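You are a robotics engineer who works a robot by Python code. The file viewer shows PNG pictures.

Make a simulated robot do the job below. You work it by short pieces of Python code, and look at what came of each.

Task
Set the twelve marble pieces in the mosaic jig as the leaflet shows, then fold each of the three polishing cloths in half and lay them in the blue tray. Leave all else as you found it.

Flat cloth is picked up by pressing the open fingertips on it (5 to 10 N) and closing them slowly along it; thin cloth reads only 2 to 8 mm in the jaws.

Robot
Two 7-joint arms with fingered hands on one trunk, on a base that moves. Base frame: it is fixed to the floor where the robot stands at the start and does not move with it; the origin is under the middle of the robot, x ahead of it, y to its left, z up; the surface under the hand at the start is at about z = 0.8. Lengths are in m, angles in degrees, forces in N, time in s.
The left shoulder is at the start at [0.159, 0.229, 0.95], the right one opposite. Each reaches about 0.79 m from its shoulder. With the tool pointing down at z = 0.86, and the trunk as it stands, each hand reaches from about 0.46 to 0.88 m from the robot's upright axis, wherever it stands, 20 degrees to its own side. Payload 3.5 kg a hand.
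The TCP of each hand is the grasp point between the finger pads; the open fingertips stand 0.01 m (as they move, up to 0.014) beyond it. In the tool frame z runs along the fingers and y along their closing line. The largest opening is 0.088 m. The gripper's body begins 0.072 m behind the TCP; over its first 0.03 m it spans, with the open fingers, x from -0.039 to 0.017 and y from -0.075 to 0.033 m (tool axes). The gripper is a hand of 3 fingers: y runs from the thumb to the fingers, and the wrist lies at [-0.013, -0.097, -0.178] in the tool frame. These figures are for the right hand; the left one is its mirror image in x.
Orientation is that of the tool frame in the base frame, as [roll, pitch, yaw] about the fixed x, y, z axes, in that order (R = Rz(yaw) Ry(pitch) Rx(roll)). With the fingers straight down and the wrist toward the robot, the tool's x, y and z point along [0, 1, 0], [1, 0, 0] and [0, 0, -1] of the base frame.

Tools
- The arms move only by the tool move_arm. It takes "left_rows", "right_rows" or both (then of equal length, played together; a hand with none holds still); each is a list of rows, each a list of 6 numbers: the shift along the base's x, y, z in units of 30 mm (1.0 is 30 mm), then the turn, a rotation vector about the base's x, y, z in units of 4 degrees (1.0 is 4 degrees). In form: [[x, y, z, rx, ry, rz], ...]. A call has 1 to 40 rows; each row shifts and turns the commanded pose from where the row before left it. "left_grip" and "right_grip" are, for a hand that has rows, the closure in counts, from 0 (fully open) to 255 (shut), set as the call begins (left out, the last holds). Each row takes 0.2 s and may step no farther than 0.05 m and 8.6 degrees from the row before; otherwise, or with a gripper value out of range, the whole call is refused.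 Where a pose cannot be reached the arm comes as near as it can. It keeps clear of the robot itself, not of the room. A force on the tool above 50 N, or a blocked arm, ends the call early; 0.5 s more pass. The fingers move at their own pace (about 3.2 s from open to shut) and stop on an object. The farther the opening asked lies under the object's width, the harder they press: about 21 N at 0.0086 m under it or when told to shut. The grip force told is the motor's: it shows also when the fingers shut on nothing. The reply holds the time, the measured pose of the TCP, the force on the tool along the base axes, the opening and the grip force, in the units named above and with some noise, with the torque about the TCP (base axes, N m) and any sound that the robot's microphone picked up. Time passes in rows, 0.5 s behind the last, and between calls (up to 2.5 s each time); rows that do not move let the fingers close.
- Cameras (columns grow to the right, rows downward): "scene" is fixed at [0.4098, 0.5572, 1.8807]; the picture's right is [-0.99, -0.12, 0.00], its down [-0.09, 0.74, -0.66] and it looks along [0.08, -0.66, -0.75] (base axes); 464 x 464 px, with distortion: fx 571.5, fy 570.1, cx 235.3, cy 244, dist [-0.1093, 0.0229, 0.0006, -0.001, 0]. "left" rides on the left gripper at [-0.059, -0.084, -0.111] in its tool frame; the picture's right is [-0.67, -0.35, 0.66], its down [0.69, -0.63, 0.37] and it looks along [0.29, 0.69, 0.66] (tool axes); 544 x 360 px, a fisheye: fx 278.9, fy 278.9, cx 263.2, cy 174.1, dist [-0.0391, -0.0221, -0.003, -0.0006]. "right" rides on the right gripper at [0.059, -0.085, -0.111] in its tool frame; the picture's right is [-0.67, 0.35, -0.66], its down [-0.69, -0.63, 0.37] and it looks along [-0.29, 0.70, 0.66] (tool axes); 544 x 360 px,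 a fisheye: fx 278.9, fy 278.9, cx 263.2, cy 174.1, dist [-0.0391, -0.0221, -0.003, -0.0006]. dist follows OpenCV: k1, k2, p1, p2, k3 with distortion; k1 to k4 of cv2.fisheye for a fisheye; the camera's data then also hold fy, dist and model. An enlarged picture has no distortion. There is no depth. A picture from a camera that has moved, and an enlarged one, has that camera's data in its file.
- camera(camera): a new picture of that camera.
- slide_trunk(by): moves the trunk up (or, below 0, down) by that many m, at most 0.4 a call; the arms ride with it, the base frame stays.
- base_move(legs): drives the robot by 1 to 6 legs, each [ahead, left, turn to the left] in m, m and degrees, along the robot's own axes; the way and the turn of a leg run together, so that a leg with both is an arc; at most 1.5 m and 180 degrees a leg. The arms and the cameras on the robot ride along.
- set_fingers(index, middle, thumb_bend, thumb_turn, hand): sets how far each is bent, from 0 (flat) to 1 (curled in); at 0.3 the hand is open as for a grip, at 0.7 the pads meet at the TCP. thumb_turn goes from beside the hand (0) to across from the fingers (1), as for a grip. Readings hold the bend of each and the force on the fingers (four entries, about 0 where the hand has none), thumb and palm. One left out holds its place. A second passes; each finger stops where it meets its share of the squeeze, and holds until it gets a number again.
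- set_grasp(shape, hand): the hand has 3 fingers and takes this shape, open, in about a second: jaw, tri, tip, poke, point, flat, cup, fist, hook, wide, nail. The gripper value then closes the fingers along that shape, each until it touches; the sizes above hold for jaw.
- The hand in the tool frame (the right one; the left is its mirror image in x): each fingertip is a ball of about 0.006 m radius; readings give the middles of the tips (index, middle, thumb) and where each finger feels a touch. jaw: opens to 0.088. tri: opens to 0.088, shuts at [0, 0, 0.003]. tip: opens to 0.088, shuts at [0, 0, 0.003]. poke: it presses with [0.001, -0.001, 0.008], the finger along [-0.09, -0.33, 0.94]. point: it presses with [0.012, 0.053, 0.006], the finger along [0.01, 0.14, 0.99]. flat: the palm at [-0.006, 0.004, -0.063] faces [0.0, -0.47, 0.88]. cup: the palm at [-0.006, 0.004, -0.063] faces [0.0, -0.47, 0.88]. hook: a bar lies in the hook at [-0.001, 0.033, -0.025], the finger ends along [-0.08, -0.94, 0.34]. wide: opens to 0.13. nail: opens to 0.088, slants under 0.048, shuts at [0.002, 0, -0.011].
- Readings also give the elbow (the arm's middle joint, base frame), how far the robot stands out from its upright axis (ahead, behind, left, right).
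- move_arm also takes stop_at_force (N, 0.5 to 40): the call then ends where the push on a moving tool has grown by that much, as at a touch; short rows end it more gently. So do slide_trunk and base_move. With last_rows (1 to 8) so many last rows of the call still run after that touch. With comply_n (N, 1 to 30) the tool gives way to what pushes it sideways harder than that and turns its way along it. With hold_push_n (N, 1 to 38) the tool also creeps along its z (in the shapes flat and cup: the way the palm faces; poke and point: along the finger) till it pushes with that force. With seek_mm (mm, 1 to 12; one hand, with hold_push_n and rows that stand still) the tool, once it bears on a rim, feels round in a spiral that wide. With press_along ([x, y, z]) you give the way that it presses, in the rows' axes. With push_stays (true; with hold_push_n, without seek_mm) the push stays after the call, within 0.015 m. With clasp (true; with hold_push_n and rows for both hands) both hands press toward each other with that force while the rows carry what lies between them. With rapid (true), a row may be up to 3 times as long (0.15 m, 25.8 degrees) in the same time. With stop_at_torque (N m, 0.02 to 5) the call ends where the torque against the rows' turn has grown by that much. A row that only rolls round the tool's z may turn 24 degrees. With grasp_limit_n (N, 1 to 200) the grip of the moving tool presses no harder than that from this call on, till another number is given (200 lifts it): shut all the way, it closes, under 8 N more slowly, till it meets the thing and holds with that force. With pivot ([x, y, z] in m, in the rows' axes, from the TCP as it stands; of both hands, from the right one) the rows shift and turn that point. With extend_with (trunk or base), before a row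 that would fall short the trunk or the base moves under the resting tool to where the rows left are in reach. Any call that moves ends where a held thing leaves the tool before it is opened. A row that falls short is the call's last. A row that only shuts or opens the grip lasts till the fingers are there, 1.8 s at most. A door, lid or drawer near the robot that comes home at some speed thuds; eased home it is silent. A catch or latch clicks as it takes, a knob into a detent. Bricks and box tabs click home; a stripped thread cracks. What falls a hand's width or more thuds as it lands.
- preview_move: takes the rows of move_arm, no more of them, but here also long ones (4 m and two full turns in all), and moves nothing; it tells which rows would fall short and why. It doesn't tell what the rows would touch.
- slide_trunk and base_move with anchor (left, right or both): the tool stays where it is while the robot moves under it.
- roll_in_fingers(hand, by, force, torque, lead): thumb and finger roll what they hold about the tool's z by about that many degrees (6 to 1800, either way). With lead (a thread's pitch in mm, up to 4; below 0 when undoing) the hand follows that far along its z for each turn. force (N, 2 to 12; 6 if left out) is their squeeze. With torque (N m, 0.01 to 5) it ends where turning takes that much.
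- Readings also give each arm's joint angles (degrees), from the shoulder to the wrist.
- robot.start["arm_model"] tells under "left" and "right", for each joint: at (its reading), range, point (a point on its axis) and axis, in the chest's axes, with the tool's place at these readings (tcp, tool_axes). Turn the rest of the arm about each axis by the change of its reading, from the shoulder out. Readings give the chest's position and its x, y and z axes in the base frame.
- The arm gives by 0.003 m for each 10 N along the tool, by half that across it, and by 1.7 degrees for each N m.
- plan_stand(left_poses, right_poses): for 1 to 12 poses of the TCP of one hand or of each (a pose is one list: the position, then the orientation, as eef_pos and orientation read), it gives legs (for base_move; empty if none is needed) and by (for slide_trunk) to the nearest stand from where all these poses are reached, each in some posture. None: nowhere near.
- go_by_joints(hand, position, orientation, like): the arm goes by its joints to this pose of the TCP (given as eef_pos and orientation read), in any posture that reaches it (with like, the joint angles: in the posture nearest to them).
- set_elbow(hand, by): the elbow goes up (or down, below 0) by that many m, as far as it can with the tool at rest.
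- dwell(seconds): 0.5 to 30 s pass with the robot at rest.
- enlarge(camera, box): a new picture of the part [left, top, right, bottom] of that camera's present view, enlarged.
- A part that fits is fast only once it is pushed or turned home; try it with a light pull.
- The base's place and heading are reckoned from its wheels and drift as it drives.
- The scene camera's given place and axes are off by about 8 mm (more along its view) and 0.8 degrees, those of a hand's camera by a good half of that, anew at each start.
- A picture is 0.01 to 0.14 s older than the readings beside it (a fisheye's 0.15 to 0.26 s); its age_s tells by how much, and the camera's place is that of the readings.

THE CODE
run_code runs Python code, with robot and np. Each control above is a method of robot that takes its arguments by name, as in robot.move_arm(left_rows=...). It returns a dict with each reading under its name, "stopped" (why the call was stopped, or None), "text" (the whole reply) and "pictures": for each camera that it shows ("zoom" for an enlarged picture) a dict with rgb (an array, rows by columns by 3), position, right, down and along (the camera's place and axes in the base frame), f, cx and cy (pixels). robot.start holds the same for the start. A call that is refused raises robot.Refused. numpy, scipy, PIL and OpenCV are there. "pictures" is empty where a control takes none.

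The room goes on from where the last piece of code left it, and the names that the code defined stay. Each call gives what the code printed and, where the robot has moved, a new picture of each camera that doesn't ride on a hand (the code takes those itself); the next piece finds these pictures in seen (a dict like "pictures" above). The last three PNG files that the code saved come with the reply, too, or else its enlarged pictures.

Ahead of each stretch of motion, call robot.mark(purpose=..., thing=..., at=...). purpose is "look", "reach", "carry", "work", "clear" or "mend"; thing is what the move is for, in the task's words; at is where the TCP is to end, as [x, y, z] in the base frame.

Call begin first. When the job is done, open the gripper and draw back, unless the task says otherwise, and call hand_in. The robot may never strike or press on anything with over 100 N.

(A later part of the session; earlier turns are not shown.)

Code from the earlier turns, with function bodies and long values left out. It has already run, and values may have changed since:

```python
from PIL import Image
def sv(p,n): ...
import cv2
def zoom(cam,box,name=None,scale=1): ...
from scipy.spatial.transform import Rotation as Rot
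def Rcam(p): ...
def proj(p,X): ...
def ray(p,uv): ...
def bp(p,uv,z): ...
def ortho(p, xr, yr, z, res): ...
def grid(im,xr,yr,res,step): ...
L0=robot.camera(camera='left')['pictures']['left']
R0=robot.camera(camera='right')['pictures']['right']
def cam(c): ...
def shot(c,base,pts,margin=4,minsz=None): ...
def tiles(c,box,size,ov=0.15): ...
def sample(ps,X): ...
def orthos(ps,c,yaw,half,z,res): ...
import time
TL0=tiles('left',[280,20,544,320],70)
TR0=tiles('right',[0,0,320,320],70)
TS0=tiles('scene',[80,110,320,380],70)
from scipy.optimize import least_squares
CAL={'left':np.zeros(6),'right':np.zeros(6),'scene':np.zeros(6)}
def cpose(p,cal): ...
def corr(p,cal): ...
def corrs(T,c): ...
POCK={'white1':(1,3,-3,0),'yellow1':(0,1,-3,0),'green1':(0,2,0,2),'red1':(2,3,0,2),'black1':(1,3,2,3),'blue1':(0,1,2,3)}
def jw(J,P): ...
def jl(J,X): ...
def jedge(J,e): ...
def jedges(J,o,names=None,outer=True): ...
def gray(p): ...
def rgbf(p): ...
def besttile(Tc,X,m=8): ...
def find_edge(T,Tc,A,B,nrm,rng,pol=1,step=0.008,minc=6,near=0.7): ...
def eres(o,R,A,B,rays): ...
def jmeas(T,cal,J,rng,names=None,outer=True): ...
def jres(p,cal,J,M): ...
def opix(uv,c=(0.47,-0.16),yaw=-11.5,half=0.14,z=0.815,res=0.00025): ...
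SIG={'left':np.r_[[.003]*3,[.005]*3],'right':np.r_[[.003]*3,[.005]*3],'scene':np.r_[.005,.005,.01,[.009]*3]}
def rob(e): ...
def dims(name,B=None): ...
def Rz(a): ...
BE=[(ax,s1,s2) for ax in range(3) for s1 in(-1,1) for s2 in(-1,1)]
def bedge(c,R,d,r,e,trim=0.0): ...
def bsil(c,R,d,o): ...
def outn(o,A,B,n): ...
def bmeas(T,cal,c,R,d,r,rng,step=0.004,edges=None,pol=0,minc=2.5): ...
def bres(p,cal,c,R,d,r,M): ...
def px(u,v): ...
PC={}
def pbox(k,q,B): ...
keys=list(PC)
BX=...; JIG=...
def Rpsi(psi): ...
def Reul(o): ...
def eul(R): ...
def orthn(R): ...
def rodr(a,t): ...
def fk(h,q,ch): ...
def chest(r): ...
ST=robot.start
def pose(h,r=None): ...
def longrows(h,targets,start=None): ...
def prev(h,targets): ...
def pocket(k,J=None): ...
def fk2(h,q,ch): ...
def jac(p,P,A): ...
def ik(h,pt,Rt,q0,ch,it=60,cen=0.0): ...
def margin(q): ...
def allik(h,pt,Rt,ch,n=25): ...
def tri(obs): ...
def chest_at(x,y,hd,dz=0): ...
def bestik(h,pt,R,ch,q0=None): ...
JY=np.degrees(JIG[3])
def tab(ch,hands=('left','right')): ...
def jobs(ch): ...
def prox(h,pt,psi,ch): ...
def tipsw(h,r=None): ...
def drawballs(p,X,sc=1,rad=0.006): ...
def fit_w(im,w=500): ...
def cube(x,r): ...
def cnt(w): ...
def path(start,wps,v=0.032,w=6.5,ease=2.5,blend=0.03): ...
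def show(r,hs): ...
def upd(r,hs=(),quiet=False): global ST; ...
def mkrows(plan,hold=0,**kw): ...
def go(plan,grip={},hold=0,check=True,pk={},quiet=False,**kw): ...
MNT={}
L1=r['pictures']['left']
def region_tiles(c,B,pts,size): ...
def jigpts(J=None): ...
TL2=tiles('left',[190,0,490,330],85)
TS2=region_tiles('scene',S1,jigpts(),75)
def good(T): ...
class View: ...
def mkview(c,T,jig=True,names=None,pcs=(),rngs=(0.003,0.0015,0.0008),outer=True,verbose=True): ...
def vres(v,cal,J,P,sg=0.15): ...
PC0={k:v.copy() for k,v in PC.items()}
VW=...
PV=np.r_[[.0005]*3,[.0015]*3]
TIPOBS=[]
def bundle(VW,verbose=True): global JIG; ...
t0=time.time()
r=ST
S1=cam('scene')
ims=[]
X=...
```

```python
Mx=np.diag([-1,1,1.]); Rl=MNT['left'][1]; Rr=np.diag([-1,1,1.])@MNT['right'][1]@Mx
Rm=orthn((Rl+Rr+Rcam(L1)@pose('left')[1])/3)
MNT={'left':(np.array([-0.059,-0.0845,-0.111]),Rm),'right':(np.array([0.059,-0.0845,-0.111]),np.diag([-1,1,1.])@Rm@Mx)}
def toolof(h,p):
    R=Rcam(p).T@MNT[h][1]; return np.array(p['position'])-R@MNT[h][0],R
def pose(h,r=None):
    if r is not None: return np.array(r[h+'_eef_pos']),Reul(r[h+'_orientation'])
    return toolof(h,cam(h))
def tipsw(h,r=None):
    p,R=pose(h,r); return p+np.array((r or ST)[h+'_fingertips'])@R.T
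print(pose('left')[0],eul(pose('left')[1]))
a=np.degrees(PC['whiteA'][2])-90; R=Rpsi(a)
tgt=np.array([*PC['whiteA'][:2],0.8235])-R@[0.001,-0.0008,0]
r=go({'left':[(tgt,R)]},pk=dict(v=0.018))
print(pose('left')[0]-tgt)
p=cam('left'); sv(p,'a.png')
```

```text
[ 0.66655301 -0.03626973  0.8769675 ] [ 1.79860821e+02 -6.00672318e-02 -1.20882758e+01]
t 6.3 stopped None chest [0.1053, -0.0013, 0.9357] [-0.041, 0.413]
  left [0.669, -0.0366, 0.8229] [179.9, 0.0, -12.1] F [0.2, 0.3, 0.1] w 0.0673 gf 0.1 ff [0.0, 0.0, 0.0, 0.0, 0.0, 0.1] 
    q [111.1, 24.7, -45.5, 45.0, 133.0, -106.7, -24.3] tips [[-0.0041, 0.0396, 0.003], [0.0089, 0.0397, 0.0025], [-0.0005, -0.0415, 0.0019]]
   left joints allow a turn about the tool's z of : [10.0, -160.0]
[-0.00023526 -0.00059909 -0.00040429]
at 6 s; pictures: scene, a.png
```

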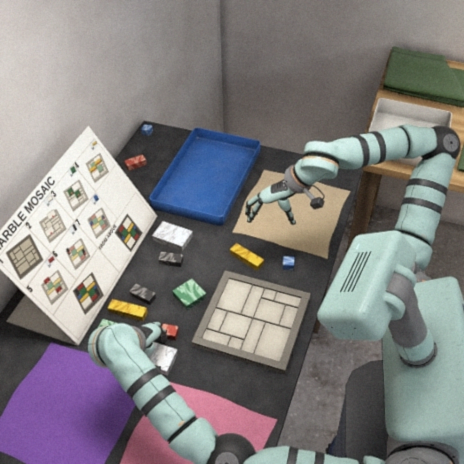

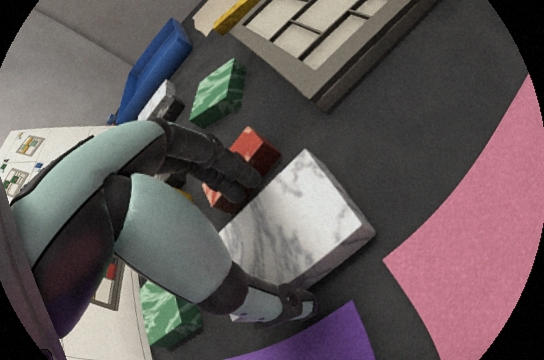

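```python
TL3=tiles('left',[200,0,420,330],85)
VW.append(mkview('left',TL3,pcs=['greenB']))
r=upd(robot.move_arm(left_rows=[[0]*6],left_grip=255,grasp_limit_n=14),['left']); print(r['text'])
B=cam('left'); p=corr(shot('left',corr(B,CAL['left']),cube([*PC['whiteA'][:2],0.82],0.035)),CAL['left']); Image.fromarray(drawballs(p,tipsw('left'),2)).save('a.png')
```

```text
left jig 104 0.03 0.91 greenB 44 0.04 dcal [ 0.2 -1.1 -3.  -0.1  0.8  1. ]
t 7.8 stopped None chest [0.1043, -0.0013, 0.936] [-0.041, 0.413]
  left [0.6685, -0.0367, 0.8258] [179.8, -0.2, -12.1] F [0.6, 0.5, 5.5] w 0.0479 gf 4.6 ff [5.0, 2.5, 0.0, 0.0, 6.6, 0.1] 
    q [111.3, 24.6, -45.4, 44.8, 133.1, -106.8, -24.3] tips [[-0.0048, 0.0293, 0.0032], [0.0096, 0.0311, 0.0026], [-0.0002, -0.0297, 0.0039]]
   left_mean force : [0.48, -0.04, 1.34]
   left_touch : [[-0.0055, 0.0267, 0.0059], [0.0092, 0.0277, 0.0059], [0.0, -0.0267, 0.0051]]
   right_mean force : [1.47, -0.04, 0.06]
   left joints allow a turn about the tool's z of : [10.0, -160.0]
t: 7.8
left_eef_pos: [0.6685, -0.0367, 0.8258]
left_orientation: [179.8, -0.2, -12.1]
left_force: [0.6, 0.5, 5.5]
left_mean force: [0.48, -0.04, 1.34]
left_ft_torque: [-0.23, 0.17, -0.27]
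left_grip_width: 0.0479
left_gripper_force: 4.6
left_shape: jaw
left_bend: [0.48, 0.48, 0.49, 1.0]
left_finger forces: [5.0, 2.5, 0.0, 0.0, 6.6, 0.1]
left_fingertips: [[-0.0048, 0.0293, 0.0032], [0.0096, 0.0311, 0.0026], [-0.0002, -0.0297, 0.0039]]
left_touch: [[-0.0055, 0.0267, 0.0059], [0.0092, 0.0277, 0.0059], [0.0, -0.0267, 0.0051]]
left_joint angles: [111.3, 24.6, -45.4, 44.8, 133.1, -106.8, -24.3]
left_elbow: [0.466, 0.212, 0.933]
right_eef_pos: [0.4495, -0.3539, 0.9349]
right_orientation: [-179.9, -0.3, 89.9]
right_force: [1.5, 0.1, 0.0]
right_mean force: [1.47, -0.04, 0.06]
right_ft_torque: [-0.01, 0.13, 0.03]
right_grip_width: 0.0876
right_gripper_force: 0.0
right_shape: jaw
right_bend: [0.3, 0.3, 0.3, 0.97]
right_finger forces: [0.1, 0.0, 0.0, 0.0, 0.0, 0.0]
right_fingertips: [[0.0051, 0.0491, 0.002], [-0.0086, 0.0499, 0.0029], [0.0004, -0.0502, 0.0002]]
right_joint angles: [83.3, 139.3, -37.2, 131.1, -84.2, 68.0, -166.4]
right_elbow: [0.084, -0.476, 1.093]
left joints allow a turn about the tool's z of: [10.0, -160.0]
trunk travel left (down, up): [-0.041, 0.413]
robot x, y, heading: [-0.0017, -0.0001, 0.1]
stands out: [0.76, 0.25, 0.3, 0.56]
chest position: [0.1043, -0.0013, 0.936]
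chest axes: [[0.9002, 0.0007, -0.4354], [0.0, 1.0, 0.0014], [0.4354, -0.0013, 0.9002]]
at 8 s; pictures: scene, a.png
```

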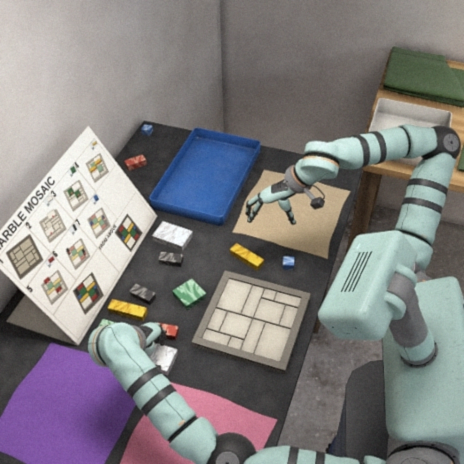

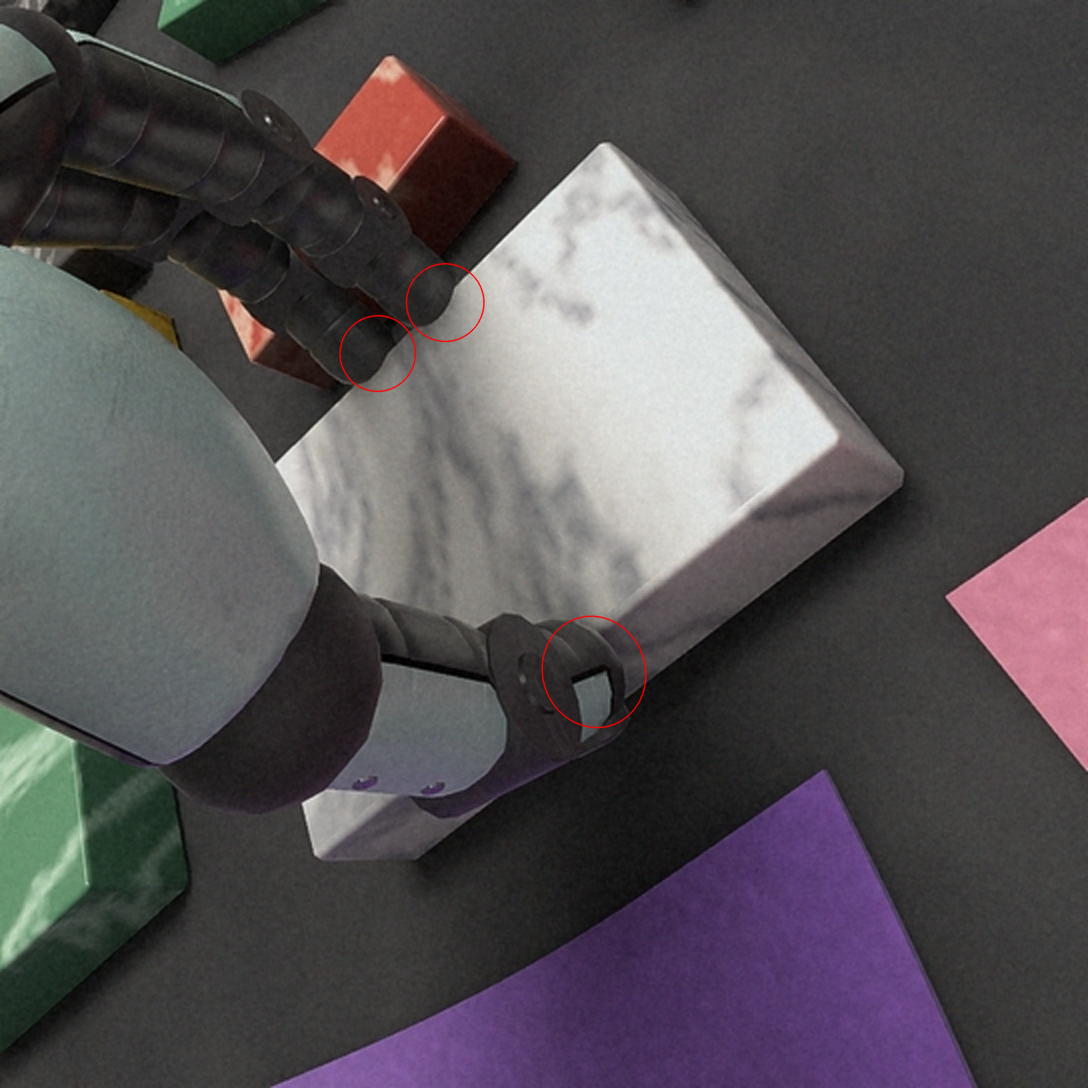

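```python
robot.mark(purpose='mend',thing='white marble piece',at=[0.669,-0.0366,0.817])
r=upd(robot.move_arm(left_rows=[[0]*6]*3+[[0,0,-0.1,0,0,0]]*2,left_grip=cnt(0.066)),['left'])
r=upd(robot.move_arm(left_rows=[[0]*6],left_grip=255,grasp_limit_n=14),['left'])
src=open if False else None
TZ=[0.801,0.0007]
def bundle(VW,verbose=True):
    global JIG
    hv=[v for v in VW if v.c!='scene']; cs=['left','right','scene']; n0=5+18; n1=n0+3*len(keys)
    def unpack(x):
        J=JIG.copy();J[:4]=x[:4]; return J,{c:x[5+6*i:11+6*i] for i,c in enumerate(cs)},{k:x[n0+3*j:n0+3*j+3] for j,k in enumerate(keys)},[x[n1+6*i:n1+6*i+6] for i in range(len(hv))]
    def f(x):
        J,C,P,D=unpack(x); BX[3]=x[4]; r=[C[c]/(SIG[c]*1.5) for c in cs]+[[(x[4]-TZ[0])/TZ[1]]]
        for v in VW:
            if v.c=='scene': r.append(vres(v,C['scene'],J,P))
        for v,d in zip(hv,D): r+=[vres(v,C[v.c]+d,J,P),d/PV]
        return np.concatenate(r)
    x0=np.r_[JIG[:4],BX[3],np.concatenate([CAL[c] for c in cs]),np.concatenate([PC0[k] for k in keys]),np.concatenate([v.cal-CAL[v.c] for v in hv])]
    s=least_squares(f,x0,x_scale=1e-3,max_nfev=12); J,C,P,D=unpack(s.x); JIG=J; BX[3]=s.x[4]
    for c in cs: CAL[c]=C[c].copy()
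    for k in keys:
        PC0[k]=P[k].copy()
        if k in PC: PC[k]=P[k].copy()
    for v,d in zip(hv,D): v.cal=CAL[v.c]+d
    sd=np.sqrt(np.diag(np.linalg.inv(s.jac.T@s.jac)))
    if verbose:
        print('JIG',JIG[:3].round(4),np.degrees(JIG[3]).round(2),'table',BX[3].round(4),'sd',(sd[:4]*1000).round(1))
        for i,c in enumerate(cs): print(c,(CAL[c]*1000).round(1),'sd',(sd[5+6*i:11+6*i]*1000).round(1))
        for v,d in zip(hv,D): print('  ',v.c,(d*1000).round(1))
bundle(VW)
B=cam('left'); p=corr(shot('left',corr(B,CAL['left']),cube([*PC['whiteA'][:2],0.815],0.035)),CAL['left']); Image.fromarray(drawballs(p,tipsw('left'),2)).save('a.png')
```

```text
t 10.9 stopped None chest [0.1052, -0.0012, 0.9357] [-0.041, 0.414]
  left [0.6686, -0.0362, 0.8175] [179.9, -0.1, -12.1] F [-1.0, 0.0, -0.7] w 0.068 gf 0.1 ff [0.0, 0.0, 0.0, 0.0, 0.1, 0.0] 
    q [110.3, 24.8, -45.4, 45.8, 132.4, -106.2, -24.6] tips [[-0.0045, 0.039, 0.0039], [0.0088, 0.0391, 0.0028], [0.0004, -0.04, 0.0034]]
   left joints allow a turn about the tool's z of : [10.0, -160.0]
t 12.7 stopped None chest [0.1053, -0.0015, 0.9357] [-0.041, 0.414]
  left [0.669, -0.0359, 0.8173] [179.9, 0.0, -11.7] F [-1.1, -0.7, -0.5] w 0.0528 gf 14.0 ff [8.6, 4.8, 0.0, 0.1, 12.4, 0.1] 
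    q [110.2, 24.9, -45.5, 46.0, 132.2, -105.9, -24.2] tips [[-0.0055, 0.0308, 0.0039], [0.0091, 0.0317, 0.003], [0.0001, -0.033, 0.003]]
   left_mean force : [-0.87, -0.42, -0.81]
   left_touch : [[-0.005, 0.0282, 0.0038], [0.0084, 0.0278, 0.003], [-0.0002, -0.029, 0.0031]]
   right_mean force : [1.69, 0.24, 0.29]
   left joints allow a turn about the tool's z of : [10.0, -160.0]
JIG [ 0.4694 -0.1605  0.8189] -12.02 table 0.8012 sd [0.5 0.5 0.7 4.3]
left [ 2.4 -0.9 11.1 -8.3  4.6 12.3] sd [0.8 0.6 0.7 2.9 1.8 3. ]
right [-1.4  1.8 -0.1  2.  -6.6 -1.2] sd [1.1 0.7 1.1 3.1 2.1 3.1]
scene [ 2.5 -3.  -8.7  1.6 10.1 -1. ] sd [2.9 0.7 0.6 0.3 2.9 3.3]
   left [-0.   0.   0.1  0.5  0.5 -0.7]
   right [-0.   0.  -0.   0.1 -0.3 -0. ]
   left [ 0.2  0.6  1.7 -0.5 -0.6  0.5]
   left [-0.1 -0.6 -1.6 -0.3  0.4  0.7]
at 13 s; pictures: scene, a.png
```

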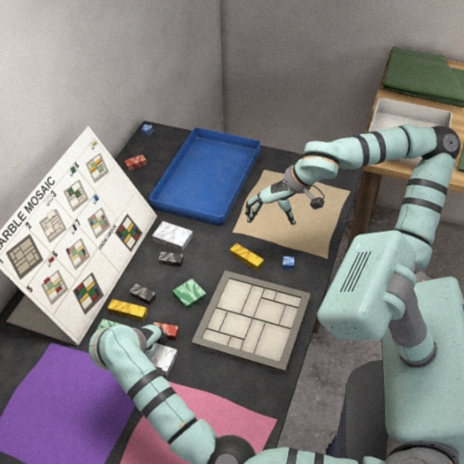

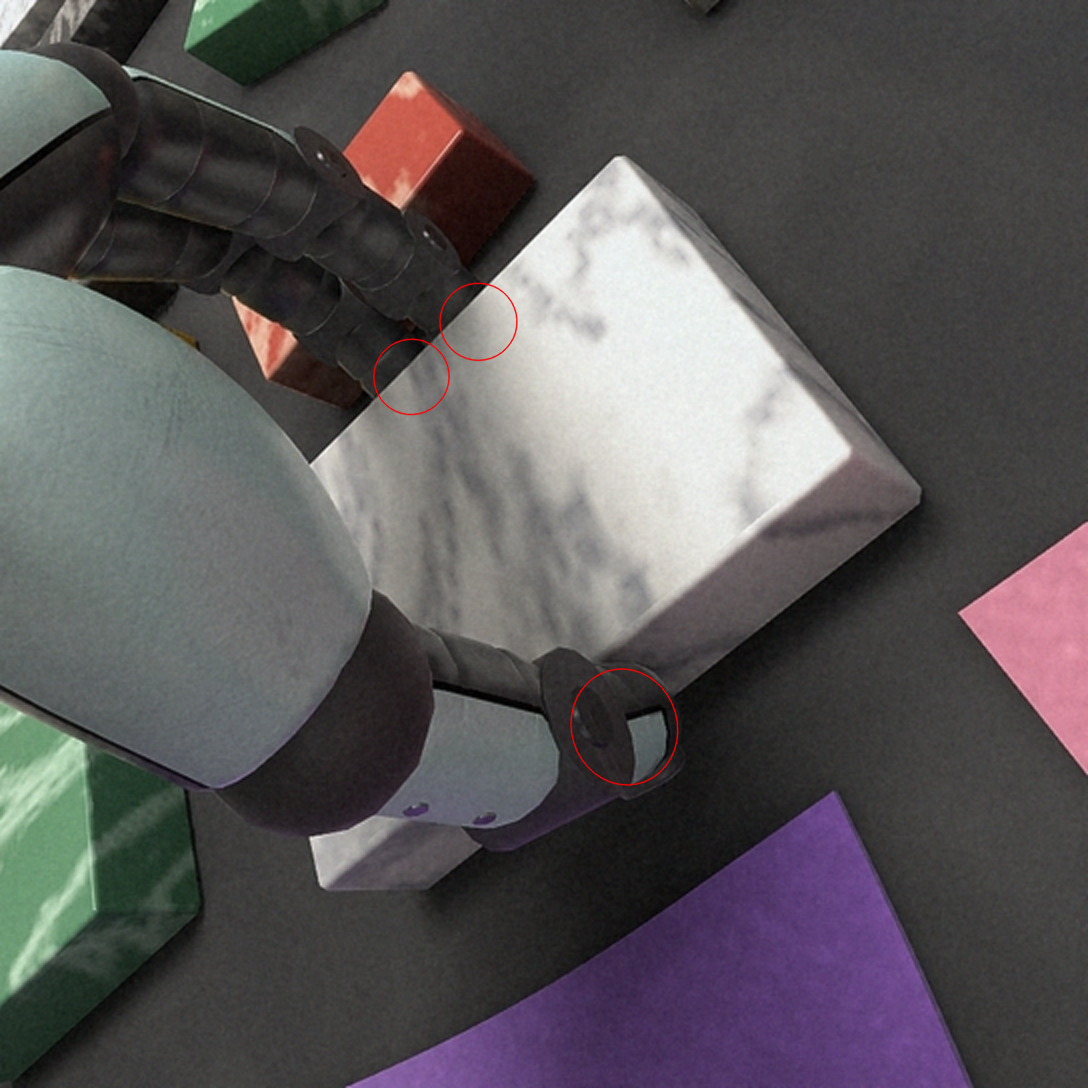

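```python
def raybox(o,X,c,R,d,pad=0.0):
    ol=R.T@(o-c); dl=R.T@(X-o); dl=np.where(np.abs(dl)<1e-12,1e-12,dl)
    t1=(-d/2-pad-ol)/dl;t2=(d/2+pad-ol)/dl; a=np.minimum(t1,t2).max();b=np.maximum(t1,t2).min()
    return a<b and a<1 and b>0
def handmask(h,B,tips):
    "mask of the hand in the fisheye picture: 1 thumb and palm, 2 fingers"
    p,R=toolof(h,B); uv=proj(corr(B,CAL[h]),p+np.array(tips)@R.T)
    if h=='right': uv[:,0]=2*263.2-uv[:,0]
    m=np.zeros((360,544),np.uint8)
    def chain(P,val):
        for (a,ra),(b,rb) in zip(P[:-1],P[1:]):
            for t in np.linspace(0,1,25):
                q=np.array(a)*(1-t)+np.array(b)*t; cv2.circle(m,(int(q[0]),int(q[1])),int(ra*(1-t)+rb*t),val,-1)
    for k in(0,1): chain([(uv[k],13),(uv[k]*.55+np.array([160,135])*.45+[0,-8],21),((160,138),24)],2)
    chain([(uv[2],19),(uv[2]+[-20,0],24),(uv[2]*.5+np.array([165,222])*.5+[-5,8],29),((175,238),58),((150,215),52),((60,260),110)],1)
    chain([((150,145),28),((60,200),55)],1)
    if h=='right': m=np.roll(m[:,::-1],-17,1); m[:,-17:]=1
    return m
def mkvis(c,B,cal,boxes=(),tips=None,vals=(1,2)):
    Bc=corr(B,cal); m=handmask(c,B,tips if tips is not None else ST[c+'_fingertips']) if c!='scene' else None
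    def vis(X):
        if m is not None:
            u,v=proj(Bc,X)
            if 0<=u<544 and 0<=v<360 and m[int(v),int(u)] in vals: return False
        return not any(raybox(Bc['position'],X,*b[:3],pad=0.0012) for b in boxes)
    return vis
VIS=[None]
_fe=find_edge
def find_edge(T,Tc,A,B,nrm,rng,pol=1,step=0.008,minc=6,near=0.7):
    L=np.linalg.norm(B-A);n=max(1,int(round(L/step)));out=[np.zeros((0,3))]
    for i in range(n):
        a=A+(B-A)*i/n;b=A+(B-A)*(i+1)/n
        if VIS[0] is None or (VIS[0](a*.8+b*.2) and VIS[0](a*.2+b*.8)): out.append(_fe(T,Tc,a,b,nrm,rng,pol,step*1.4,minc,near))
    return np.vstack(out)
def fitbox(views,c,R,d,rngs=(0.003,0.0015,0.0008),sp=0.004,sr=0.05,flat=False):
    "views: (tiles,cal,vis). 6-dof fit of a box"
    c0,R0=c.copy(),R.copy(); x=np.zeros(6); r=BX[2]
    sig=np.r_[[sp]*3,[sr]*3] if not flat else np.r_[sp,sp,flat,1e-4,1e-4,sr]
    un=lambda x:(c0+x[:3],Rot.from_rotvec(x[3:]).as_matrix()@R0)
    for rng in rngs:
        Ms=[]
        for T,cal,vis in views:
            VIS[0]=vis; Ms.append(bmeas(T,cal,*un(x),d,r,rng,step=0.003)); VIS[0]=None
        sg=max(0.15,rng*150)
        f=lambda x:np.r_[np.concatenate([rob(bres(T[0],cal,*un(x),d,r,M)/sg) for (T,cal,vis),M in zip(views,Ms)]),x/sig]
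        s=least_squares(f,x,x_scale=1e-3); x=s.x
    sd=np.sqrt(np.diag(np.linalg.inv(s.jac.T@s.jac)))
    info=[]
    for (T,cal,vis),M in zip(views,Ms):
        e=bres(T[0],cal,*un(x),d,r,M); info.append((len(e),float(np.median(np.abs(e)).round(3)) if len(e) else 0,len(M)))
    return (*un(x),Ms,info,sd)
def drawbox(im,p,c,R,d,sc=1,col=(255,0,0)):
    for e in BE:
        A,B,n=bedge(c,R,d,0.0003,e); uv=(proj(p,np.linspace(A,B,8))+.5)*sc-.5
        cv2.polylines(im,[np.round(uv*8).astype(np.int32)],False,col,1,cv2.LINE_AA,3)
def drawpts(im,p,M,sc=1,col=(0,255,0)):
    for e,ry in M:
        for u in (proj(p,p['position']+ry@Rcam(p))+.5)*sc-.5:
            if np.abs(u).max()<5000: cv2.circle(im,(int(round(u[0])),int(round(u[1]))),2,col,-1)
def corners(c,R,d,pad=0): return [c+R@(np.array([a,b,e])*(d/2+pad)) for a in(-1,1) for b in(-1,1) for e in(-1,1)]
HELD={}
def inhand(h,name,c,R,png='a.png',**kw):
    B=cam(h); d=dims(name); T=good(region_tiles(h,B,corners(c,R,d,0.004),90)); 
    c,R,Ms,info,sd=fitbox([(T,CAL[h],mkvis(h,B,CAL[h],vals=(1,)))],c,R,d,**kw)
    p,Rt=toolof(h,B); HELD[h]=(name,Rt.T@(c-p),Rt.T@R)
    print('in hand',(HELD[h][1]*1000).round(1),'world eul',eul(R).round(2),'c',c.round(4),info,'sd',(sd*1000).round(1))
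    z=corr(shot(h,corr(B,CAL[h]),corners(c,R,d,0.008)),CAL[h]); im=cv2.resize(z['rgb'],None,fx=1.6,fy=1.6,interpolation=cv2.INTER_CUBIC); drawbox(im,z,c,R,d,1.6); drawpts(im,z,Ms[0],1.6); Image.fromarray(im).save(png)
    return c,R
c,R=inhand('left','whiteA',*pbox('whiteA',PC['whiteA'],BX)[:2])
B=cam('left'); m=handmask('left',B,ST['left_fingertips']); im=B['rgb'].copy(); im[m>0]=im[m>0]//2+[100,0,0]; Image.fromarray(im).save('b.png')
```

```text
in hand [ 2.4 -0.9  5.7] world eul [ -0.22  -0.08 -11.34] c [ 0.6708 -0.0367  0.8118] [(59, 0.055, 6)] sd [0.  0.1 0.1 5.  3.9 2. ]
at 13 s; pictures: a.png, b.png
```

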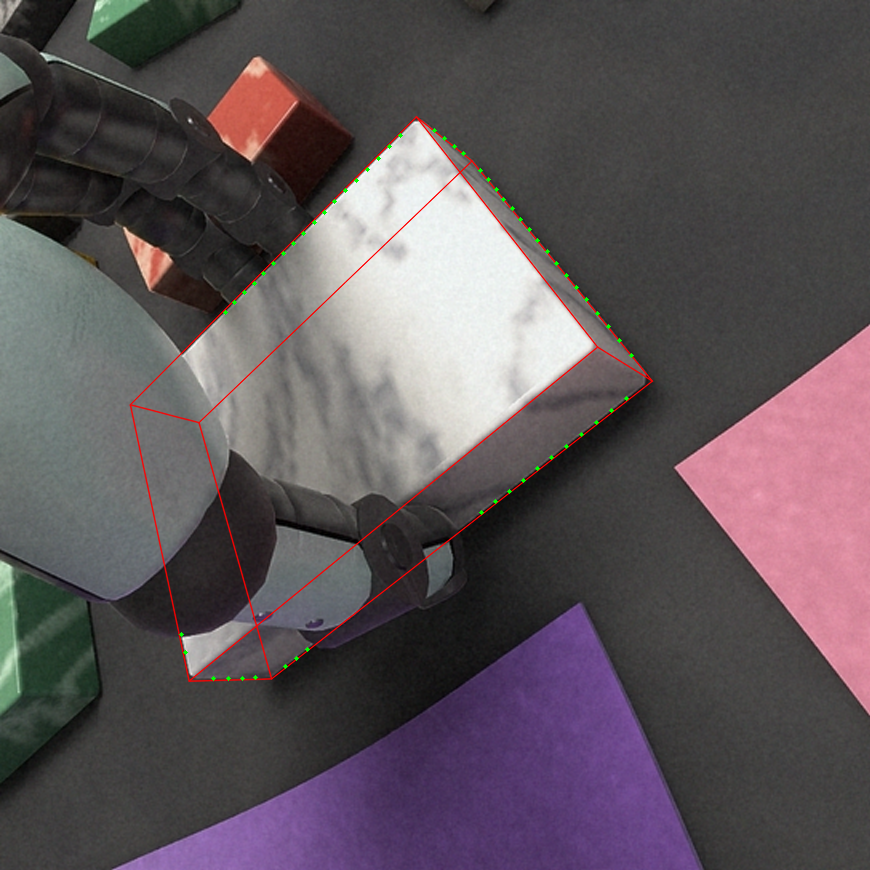

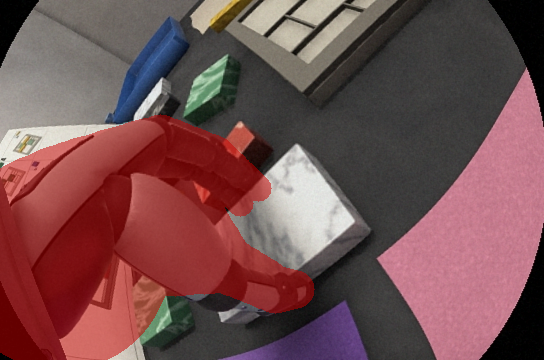

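```python
def place_pose(h,pk,psi,dz=0.0,J=None):
    "tool pose that puts the held piece in pocket pk, dz above its floor, with the hand's heading near psi"
    J=JIG if J is None else J
    name,ch,Rh=HELD[h]; a0,a1,b0,b1=POCK[pk]; c=pocket(pk,J)+[0,0,0.01+dz]
    ks=[0,1,2,3] if a1-a0==b1-b0 else ([0,2] if a1-a0>b1-b0 else [1,3])
    R=min((Rz(J[3]+k*np.pi/2)@Rh.T for k in ks),key=lambda R:Rot.from_matrix(R@Rpsi(psi).T).magnitude())
    return c-R@ch,R
def up(p,dz): return np.array(p)+[0,0,dz]
p0,R0=pose('left'); p1,R1=place_pose('left','white2',JY,0.011); print(p1,eul(R1))
robot.mark(purpose='carry',thing='white marble piece',at=up(p1,-0.011).tolist())
r=go({'left':[(up(p0,0.045),R0,0.018),(up(p1,0.03),R1),(p1,R1,0.014)]},hold=2)
print(pose('left')[0]-p1)
sv(cam('left'),'a.png')
```

```text
[ 0.42047372 -0.10652812  0.84011449] [-1.79869136e+02  1.38480229e-01  7.76181582e+01]
t 17.4 stopped None chest [0.1047, -0.0016, 0.9358] [-0.041, 0.414]
  left [0.4204, -0.1053, 0.8408] [-179.8, 0.3, 77.1] F [0.5, 1.7, -2.5] w 0.0525 gf 14.1 ff [8.4, 4.5, 0.0, 0.0, 13.0, 0.0] 
    q [144.1, 29.4, -82.8, 118.9, 110.1, -101.5, 142.3] tips [[-0.0055, 0.0308, 0.0039], [0.0092, 0.031, 0.0033], [0.0001, -0.033, 0.003]]
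   left_mean force : [0.43, 1.62, -2.41]
   left_touch : [[-0.0052, 0.0281, 0.0041], [0.0096, 0.0284, 0.0023], [0.0002, -0.0284, 0.003]]
   right_mean force : [2.45, 0.41, 0.56]
   left joints allow a turn about the tool's z of : [150.0, -30.0]
[-0.00072838  0.00036294  0.00091634]
at 17 s; pictures: scene, a.png
```

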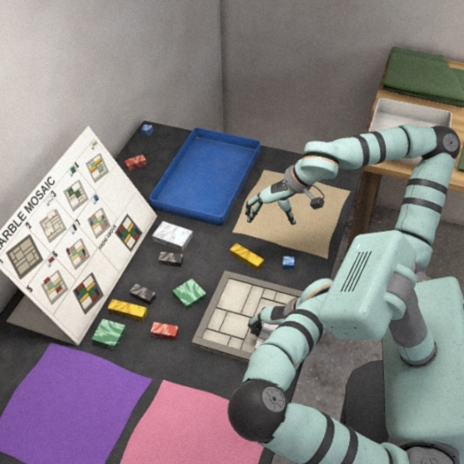

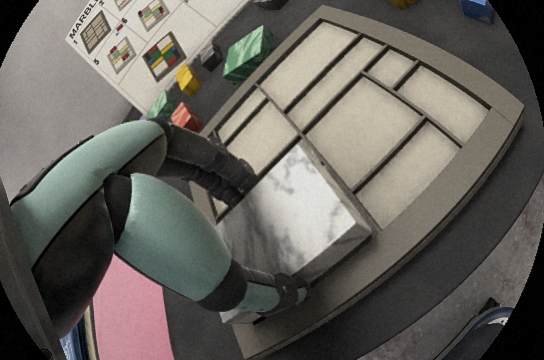

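```python
PLACED={}
def heldworld(h,B=None):
    p,R=toolof(h,B) if B is not None else pose(h); name,ch,Rh=HELD[h]; return p+R@ch,R@Rh,dims(name)
def placedboxes(): return [(c,R,dims(k)) for k,(c,R) in PLACED.items()]
def relmeas(h,pk,c=None,png='a.png',size=90,extra=()):
    c=c or h; B=cam(c); cb,Rb,d=heldworld(h); 
    T=good(region_tiles(c,B,np.vstack([jigpts(),corners(cb,Rb,d,0.004)]),size if c==h else 70))
    VIS[0]=mkvis(c,B,CAL[c],[(cb,Rb,d)]+placedboxes())
    v=mkview(c,T,names=[k for k in POCK if k not in PLACED]); VIS[0]=None; v.pcs={}
    # start from where the held piece lies in this camera's corrected frame
    o0,Rc0=cpose(B,CAL[c]);o1,Rc1=cpose(B,v.cal); D=Rc1.T@Rc0; cb=o1+D@(cb-o0);Rb=D@Rb
    cb,Rb,Ms,info,sd=fitbox([(T,v.cal,mkvis(c,B,v.cal,placedboxes(),vals=(1,)))],cb,Rb,d,rngs=(0.002,0.001,0.0006),sp=0.002,sr=0.02)
    err=Rz(-JIG[3])@(cb-pocket(pk)-[0,0,0.01]); e=eul(Rz(-JIG[3])@Rb); yaw=(e[2]+45)%90-45
    print(c,'piece in pocket frame mm',(err*1000).round(2),'tilt',e[:2].round(2),'yaw',round(yaw,2),info,'sd',(sd*1000).round(1))
    z=corr(shot(c,corr(B,v.cal),corners(cb,Rb,d,0.014)),v.cal); sc=1.7; im=cv2.resize(z['rgb'],None,fx=sc,fy=sc,interpolation=cv2.INTER_CUBIC)
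    drawbox(im,z,cb,Rb,d,sc); drawpts(im,z,Ms[0],sc); drawpts(im,z,v.JM,sc,(0,255,255)); Image.fromarray(im).save(png)
    # back into the told frame of this hand
    if c==h:
        p,Rt=toolof(h,B); HELD[h]=(HELD[h][0],Rt.T@(o0+D.T@(cb-o1)-p),Rt.T@D.T@Rb); print('in hand',(HELD[h][1]*1000).round(1))
    return v,cb,Rb
v,cb,Rb=relmeas('left','white2')
v2,cb2,Rb2=relmeas('left','white2','right',png='b.png')
```

```text
left jig 192 0.05 0.87 dcal [ 0.1 -0.5  0.5  0.4 -0.2  0.2]
left piece in pocket frame mm [-0.82 -0.23 11.21] tilt [0.02 0.66] yaw -0.51 [(58, 0.071, 6)] sd [0.1 0.  0.1 3.9 5.2 2.1]
in hand [ 2.3 -1.4  6.1]
right jig 202 0.027 1.0 dcal [-0.  -0.  -0.1  0.2 -0.5  0.2]
right piece in pocket frame mm [-0.85 -0.63 11.8 ] tilt [0.57 0.82] yaw -0.47 [(21, 0.028, 3)] sd [ 0.6  1.1  1.6 18.1 10.7  5.7]
at 17 s; pictures: a.png, b.png
```

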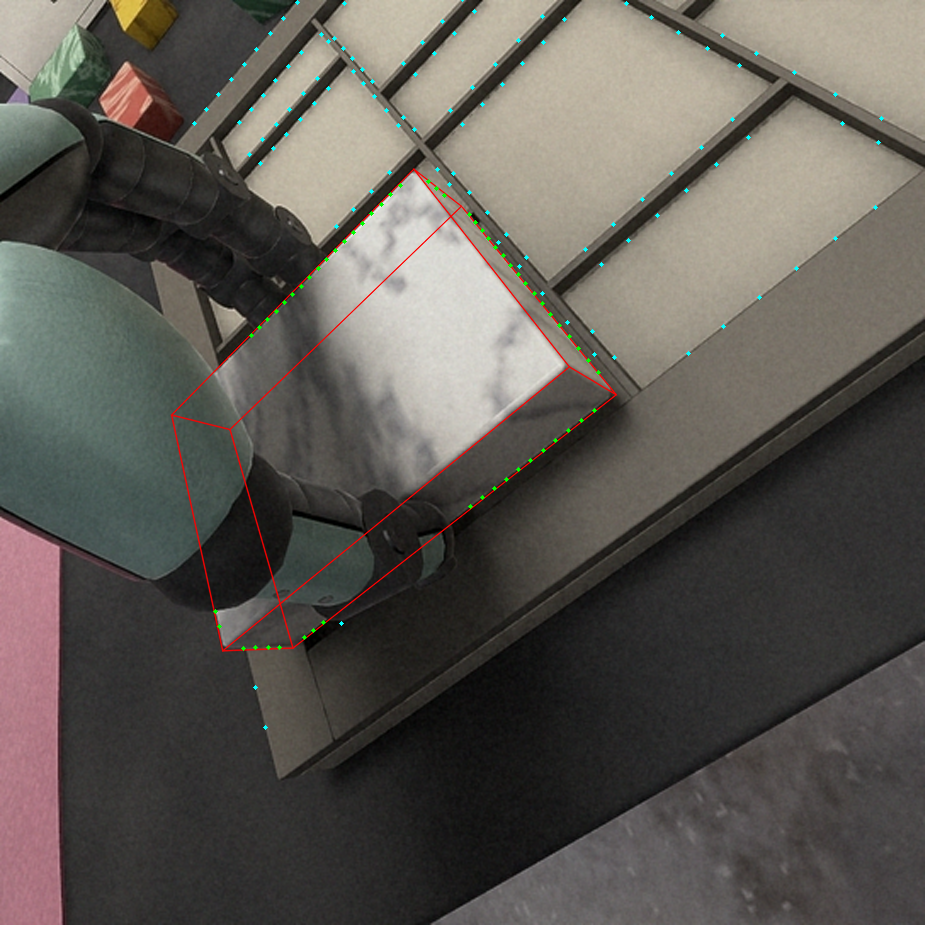

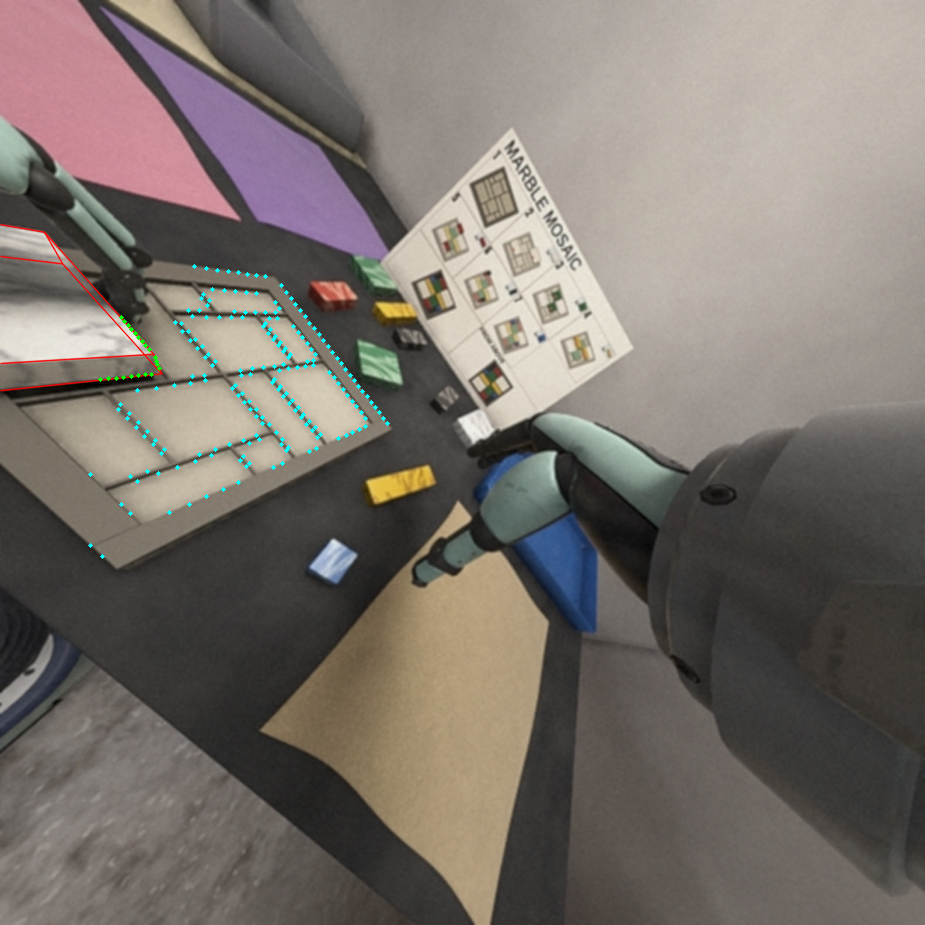

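```python
def setdown_rows(h,v,cb,Rb,pk,dzend=-0.0005,n=5):
    "rows that bring the measured piece pose onto the pocket, dzend above its floor"
    B=v.p; p,Rt=toolof(h,B); o0,Rc0=cpose(B,CAL[h]);o1,Rc1=cpose(B,v.cal); D=Rc1.T@Rc0
    pw=o1+D@(p-o0)
    Rg=min((Rz(JIG[3]+k*np.pi/2) for k in range(4)),key=lambda R:Rot.from_matrix(R@Rb.T).magnitude())
    dR=Rg@Rb.T; cg=pocket(pk)+[0,0,0.01+dzend]; dp=D.T@(cg+dR@(pw-cb)-pw); rv=D.T@Rot.from_matrix(dR).as_rotvec(degrees=True)
    wl=np.zeros(n);wl[:2]=[.7,.3]; wz=np.array([.5,1]+[1.3]*(n-3)+[.8]);wz/=wz.sum()
    print('shift mm',(dp*1000).round(2),'turn',rv.round(2))
    return [np.r_[dp[:2]*wl[i]/.03,dp[2]*wz[i]/.03,rv*wl[i]/4].tolist() for i in range(n)]
VW[4].pcs={};VW=VW[:4]+[v]
rows=setdown_rows('left',v,cb,Rb,'white2')
r=upd(robot.move_arm(left_rows=rows+[[0]*6],stop_at_force=10),['left'])
v,cb,Rb=relmeas('left','white2')
```

```text
shift mm [  0.86  -0.   -11.74] turn [ 0.64 -0.16  0.51]
t 19.4 stopped None chest [0.1044, -0.0014, 0.9359] [-0.041, 0.414]
  left [0.422, -0.1056, 0.829] [-179.8, -0.4, 78.0] F [0.1, 1.7, 0.8] w 0.0524 gf 13.4 ff [8.2, 4.4, 0.0, 0.0, 13.4, 0.1] 
    q [143.7, 28.1, -84.4, 118.5, 109.1, -101.5, 143.6] tips [[-0.0055, 0.0308, 0.0039], [0.0092, 0.031, 0.0033], [0.0001, -0.033, 0.003]]
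   left_touch : [[-0.0047, 0.0278, 0.0041], [0.0098, 0.0265, 0.0027], [0.0, -0.0287, 0.0031]]
   left joints allow a turn about the tool's z of : [150.0, -30.0]
left jig 191 0.058 0.86 dcal [-0.3  0.2 -0.3  0.7 -0.8 -0.5]
left piece in pocket frame mm [ 0.24 -0.14  0.1 ] tilt [ 1.67 -0.21] yaw 0.84 [(56, 0.043, 6)] sd [0.1 0.  0.1 3.3 4.2 2.1]
in hand [ 1.8 -1.1  5.9]
at 19 s; pictures: scene, a.png
```

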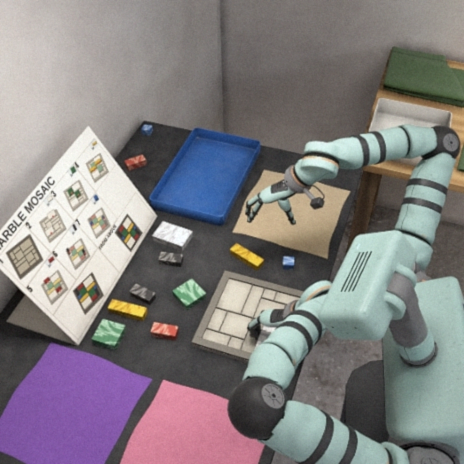

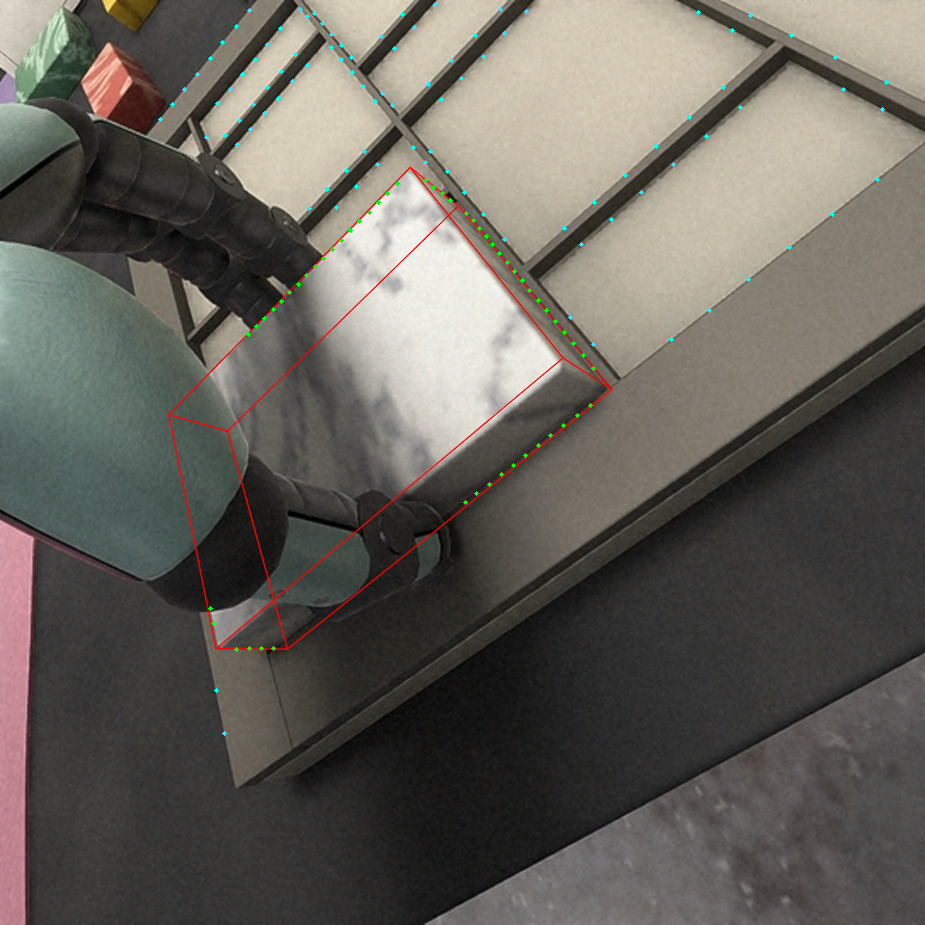

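```python
PLACED['white2']=(pocket('white2')+[0,0,.01],Rz(JIG[3]+np.pi/2)); del PC['whiteA']; HELD.pop('left')
park=np.array([0.53,0.06,0.92])
robot.mark(purpose='clear',thing='white marble piece',at=park.tolist())
p0,R0=pose('left')
rows=[[0]*6]*3+longrows('left',path((p0,R0),[(up(p0,0.045),R0,0.02),(park,Rpsi(-30))]),(p0,R0))
print(robot.preview_move(left_rows=rows)['text'])
r=upd(robot.move_arm(left_rows=rows+[[0]*6],left_grip=cnt(0.068)),['left'])
a=np.degrees(PC['whiteB'][2])-90; hv=np.array([*PC['whiteB'][:2],0.87]); w1=pocket('white1')
print(prev('right',[(hv,Rpsi(a)),(up(hv,-.053),Rpsi(a)),(hv,Rpsi(a)),(up(w1,.06),Rpsi(JY)),(up(w1,.016),Rpsi(JY))])['text'])
sv(cam('left'),'a.png')
```

```text
every row is in reach
left fingertips at the last pose, as now bent (base frame): [[0.555, 0.041, 0.915], [0.562, 0.053, 0.917], [0.502, 0.078, 0.916]]
t 23.6 stopped None chest [0.1046, -0.0007, 0.9359] [-0.041, 0.414]
  left [0.5307, 0.0615, 0.9192] [-179.7, 0.1, 59.9] F [-1.4, -0.4, -2.3] w 0.0697 gf 0.1 ff [0.1, 0.0, 0.1, 0.0, 0.1, 0.0] 
    q [124.2, 67.2, -62.8, 119.7, 114.2, -94.0, 83.1] tips [[-0.005, 0.04, 0.0035], [0.0097, 0.0399, 0.0031], [-0.0003, -0.0419, 0.0032]]
   left joints allow a turn about the tool's z of : [90.0, -90.0]
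every row is in reach
right fingertips at the last pose, as now bent (base frame): [[0.566, -0.221, 0.829], [0.564, -0.235, 0.828], [0.469, -0.206, 0.83]]
at 24 s; pictures: scene, a.png
```

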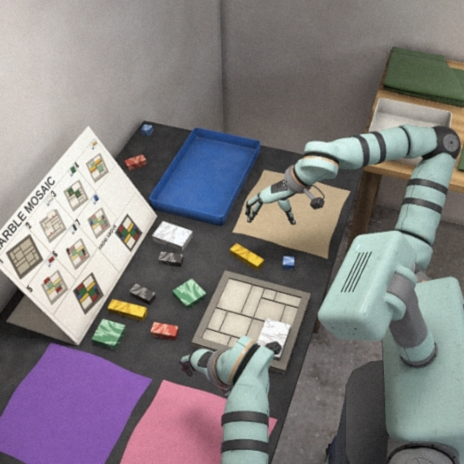

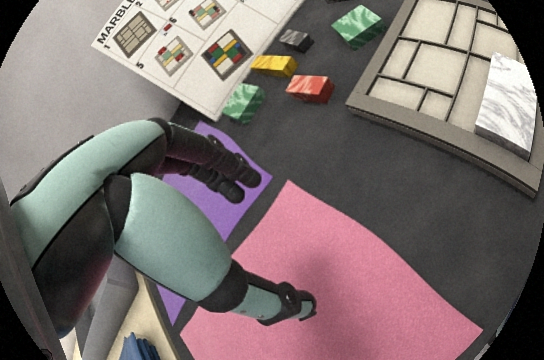

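```python
U=np.array([np.cos(JIG[3]),np.sin(JIG[3]),0]);V=np.array([-U[1],U[0],0])
def uvz(X): X=np.array(X); return np.stack([X@U,X@V,X[...,2]],-1)
def W(u,v,z): return u*U+v*V+[0,0,z]
S=cam('scene'); zz=corr(robot.enlarge(camera='scene',box=[0,115,170,350])['pictures']['zoom'],CAL['scene'])
print(uvz(bp(zz,[[342,202],[189,455]],0.802)))
d=ray(zz,[208,25])[0];o=zz['position']; t=(-0.295-o@V)/(d@V); print('leaflet top',uvz(o+t*d))
TSt=tiles('scene',[145,120,270,230],70)
Image.fromarray(grid(orthos(corrs(TSt,'scene'),W(.77,-.5,0),JY,(0.15,0.22),BX[3]+0.04,0.0005),(.62,.92),(-.72,-.28),0.0005,0.05)).save('a.png')
Image.fromarray(grid(orthos(corrs(TSt,'scene'),W(.77,-.5,0),JY,(0.15,0.22),BX[3],0.0005),(.62,.92),(-.72,-.28),0.0005,0.05)).save('b.png')
for k in PC: print(k,uvz([*PC[k][:2],0])[:2].round(4),round(np.degrees(PC[k][2])-JY,1))
```

```text
[[ 0.83807125 -0.29042611  0.802     ]
 [ 0.83525503  0.13197211  0.802     ]]
leaflet top [ 0.9897971  -0.295       1.06017274]
whiteB [ 0.7657 -0.2333] -5.4
greenA [0.7811 0.0854] 1.8
greenB [ 0.6543 -0.0761] -31.1
yellowA [0.7712 0.0123] 2.6
yellowB [ 0.5644 -0.2284] -19.9
redA [0.6673 0.0364] 7.8
blackA [ 0.7573 -0.04  ] -10.0
blackB [ 0.7377 -0.1598] 9.8
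blueA [ 0.4616 -0.2424] 12.9
at 24 s; pictures: a.png, b.png
```

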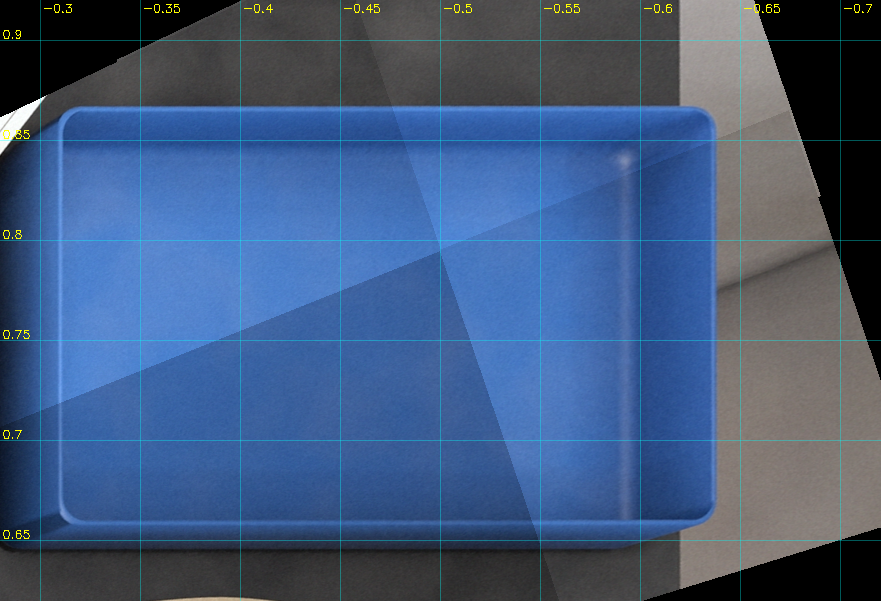

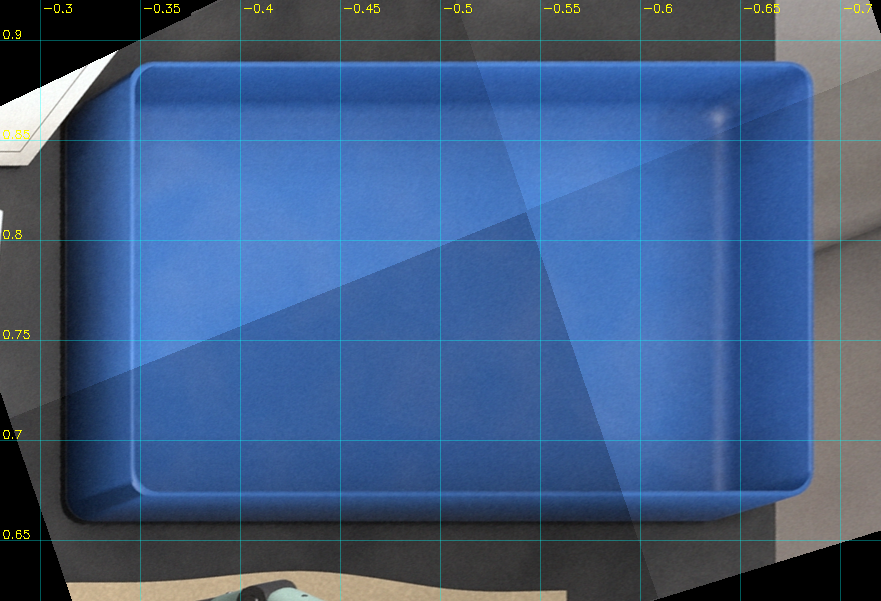

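```python
def grasp_pose(h,k,psi,depth=0.007,tipz=0.0033):
    R=Rpsi(psi); sx=0.0012 if h=='left' else -0.0012
    return np.array([*PC[k][:2],BX[3]+0.02-depth+tipz])-R@[sx,-0.0007,0],R
a=np.degrees(PC['whiteB'][2])-90; pg,Rg=grasp_pose('right','whiteB',a)
robot.mark(purpose='reach',thing='white marble piece',at=pg.tolist())
r=go({'right':[(up(pg,0.075)-0.015*U,Rg),(up(pg,0.04),Rg,0.018)]},{'right':cnt(0.067)},hold=2)
print(pose('right')[0]-up(pg,.04))
sv(cam('right'),'a.png')
```

```text
t 30.5 stopped None chest [0.1059, -0.0003, 0.936] [-0.041, 0.414]
  right [0.7003, -0.3873, 0.8589] [179.7, 0.1, -17.3] F [1.7, 0.5, -0.5] w 0.0665 gf 0.1 ff [0.1, 0.1, 0.1, 0.0, 0.0, 0.1] 
    q [132.9, 54.6, -114.7, 47.9, -136.6, 132.8, -110.6] tips [[0.0045, 0.0398, 0.0041], [-0.0088, 0.039, 0.0037], [0.0002, -0.0398, 0.0021]]
   left_mean force : [-0.77, 0.39, -0.4]
   right_mean force : [0.83, 0.46, -0.31]
   right joints allow a turn about the tool's z of : [10.0, -100.0]
[-0.00112483  0.00097166  0.00125832]
at 30 s; pictures: scene, a.png
```

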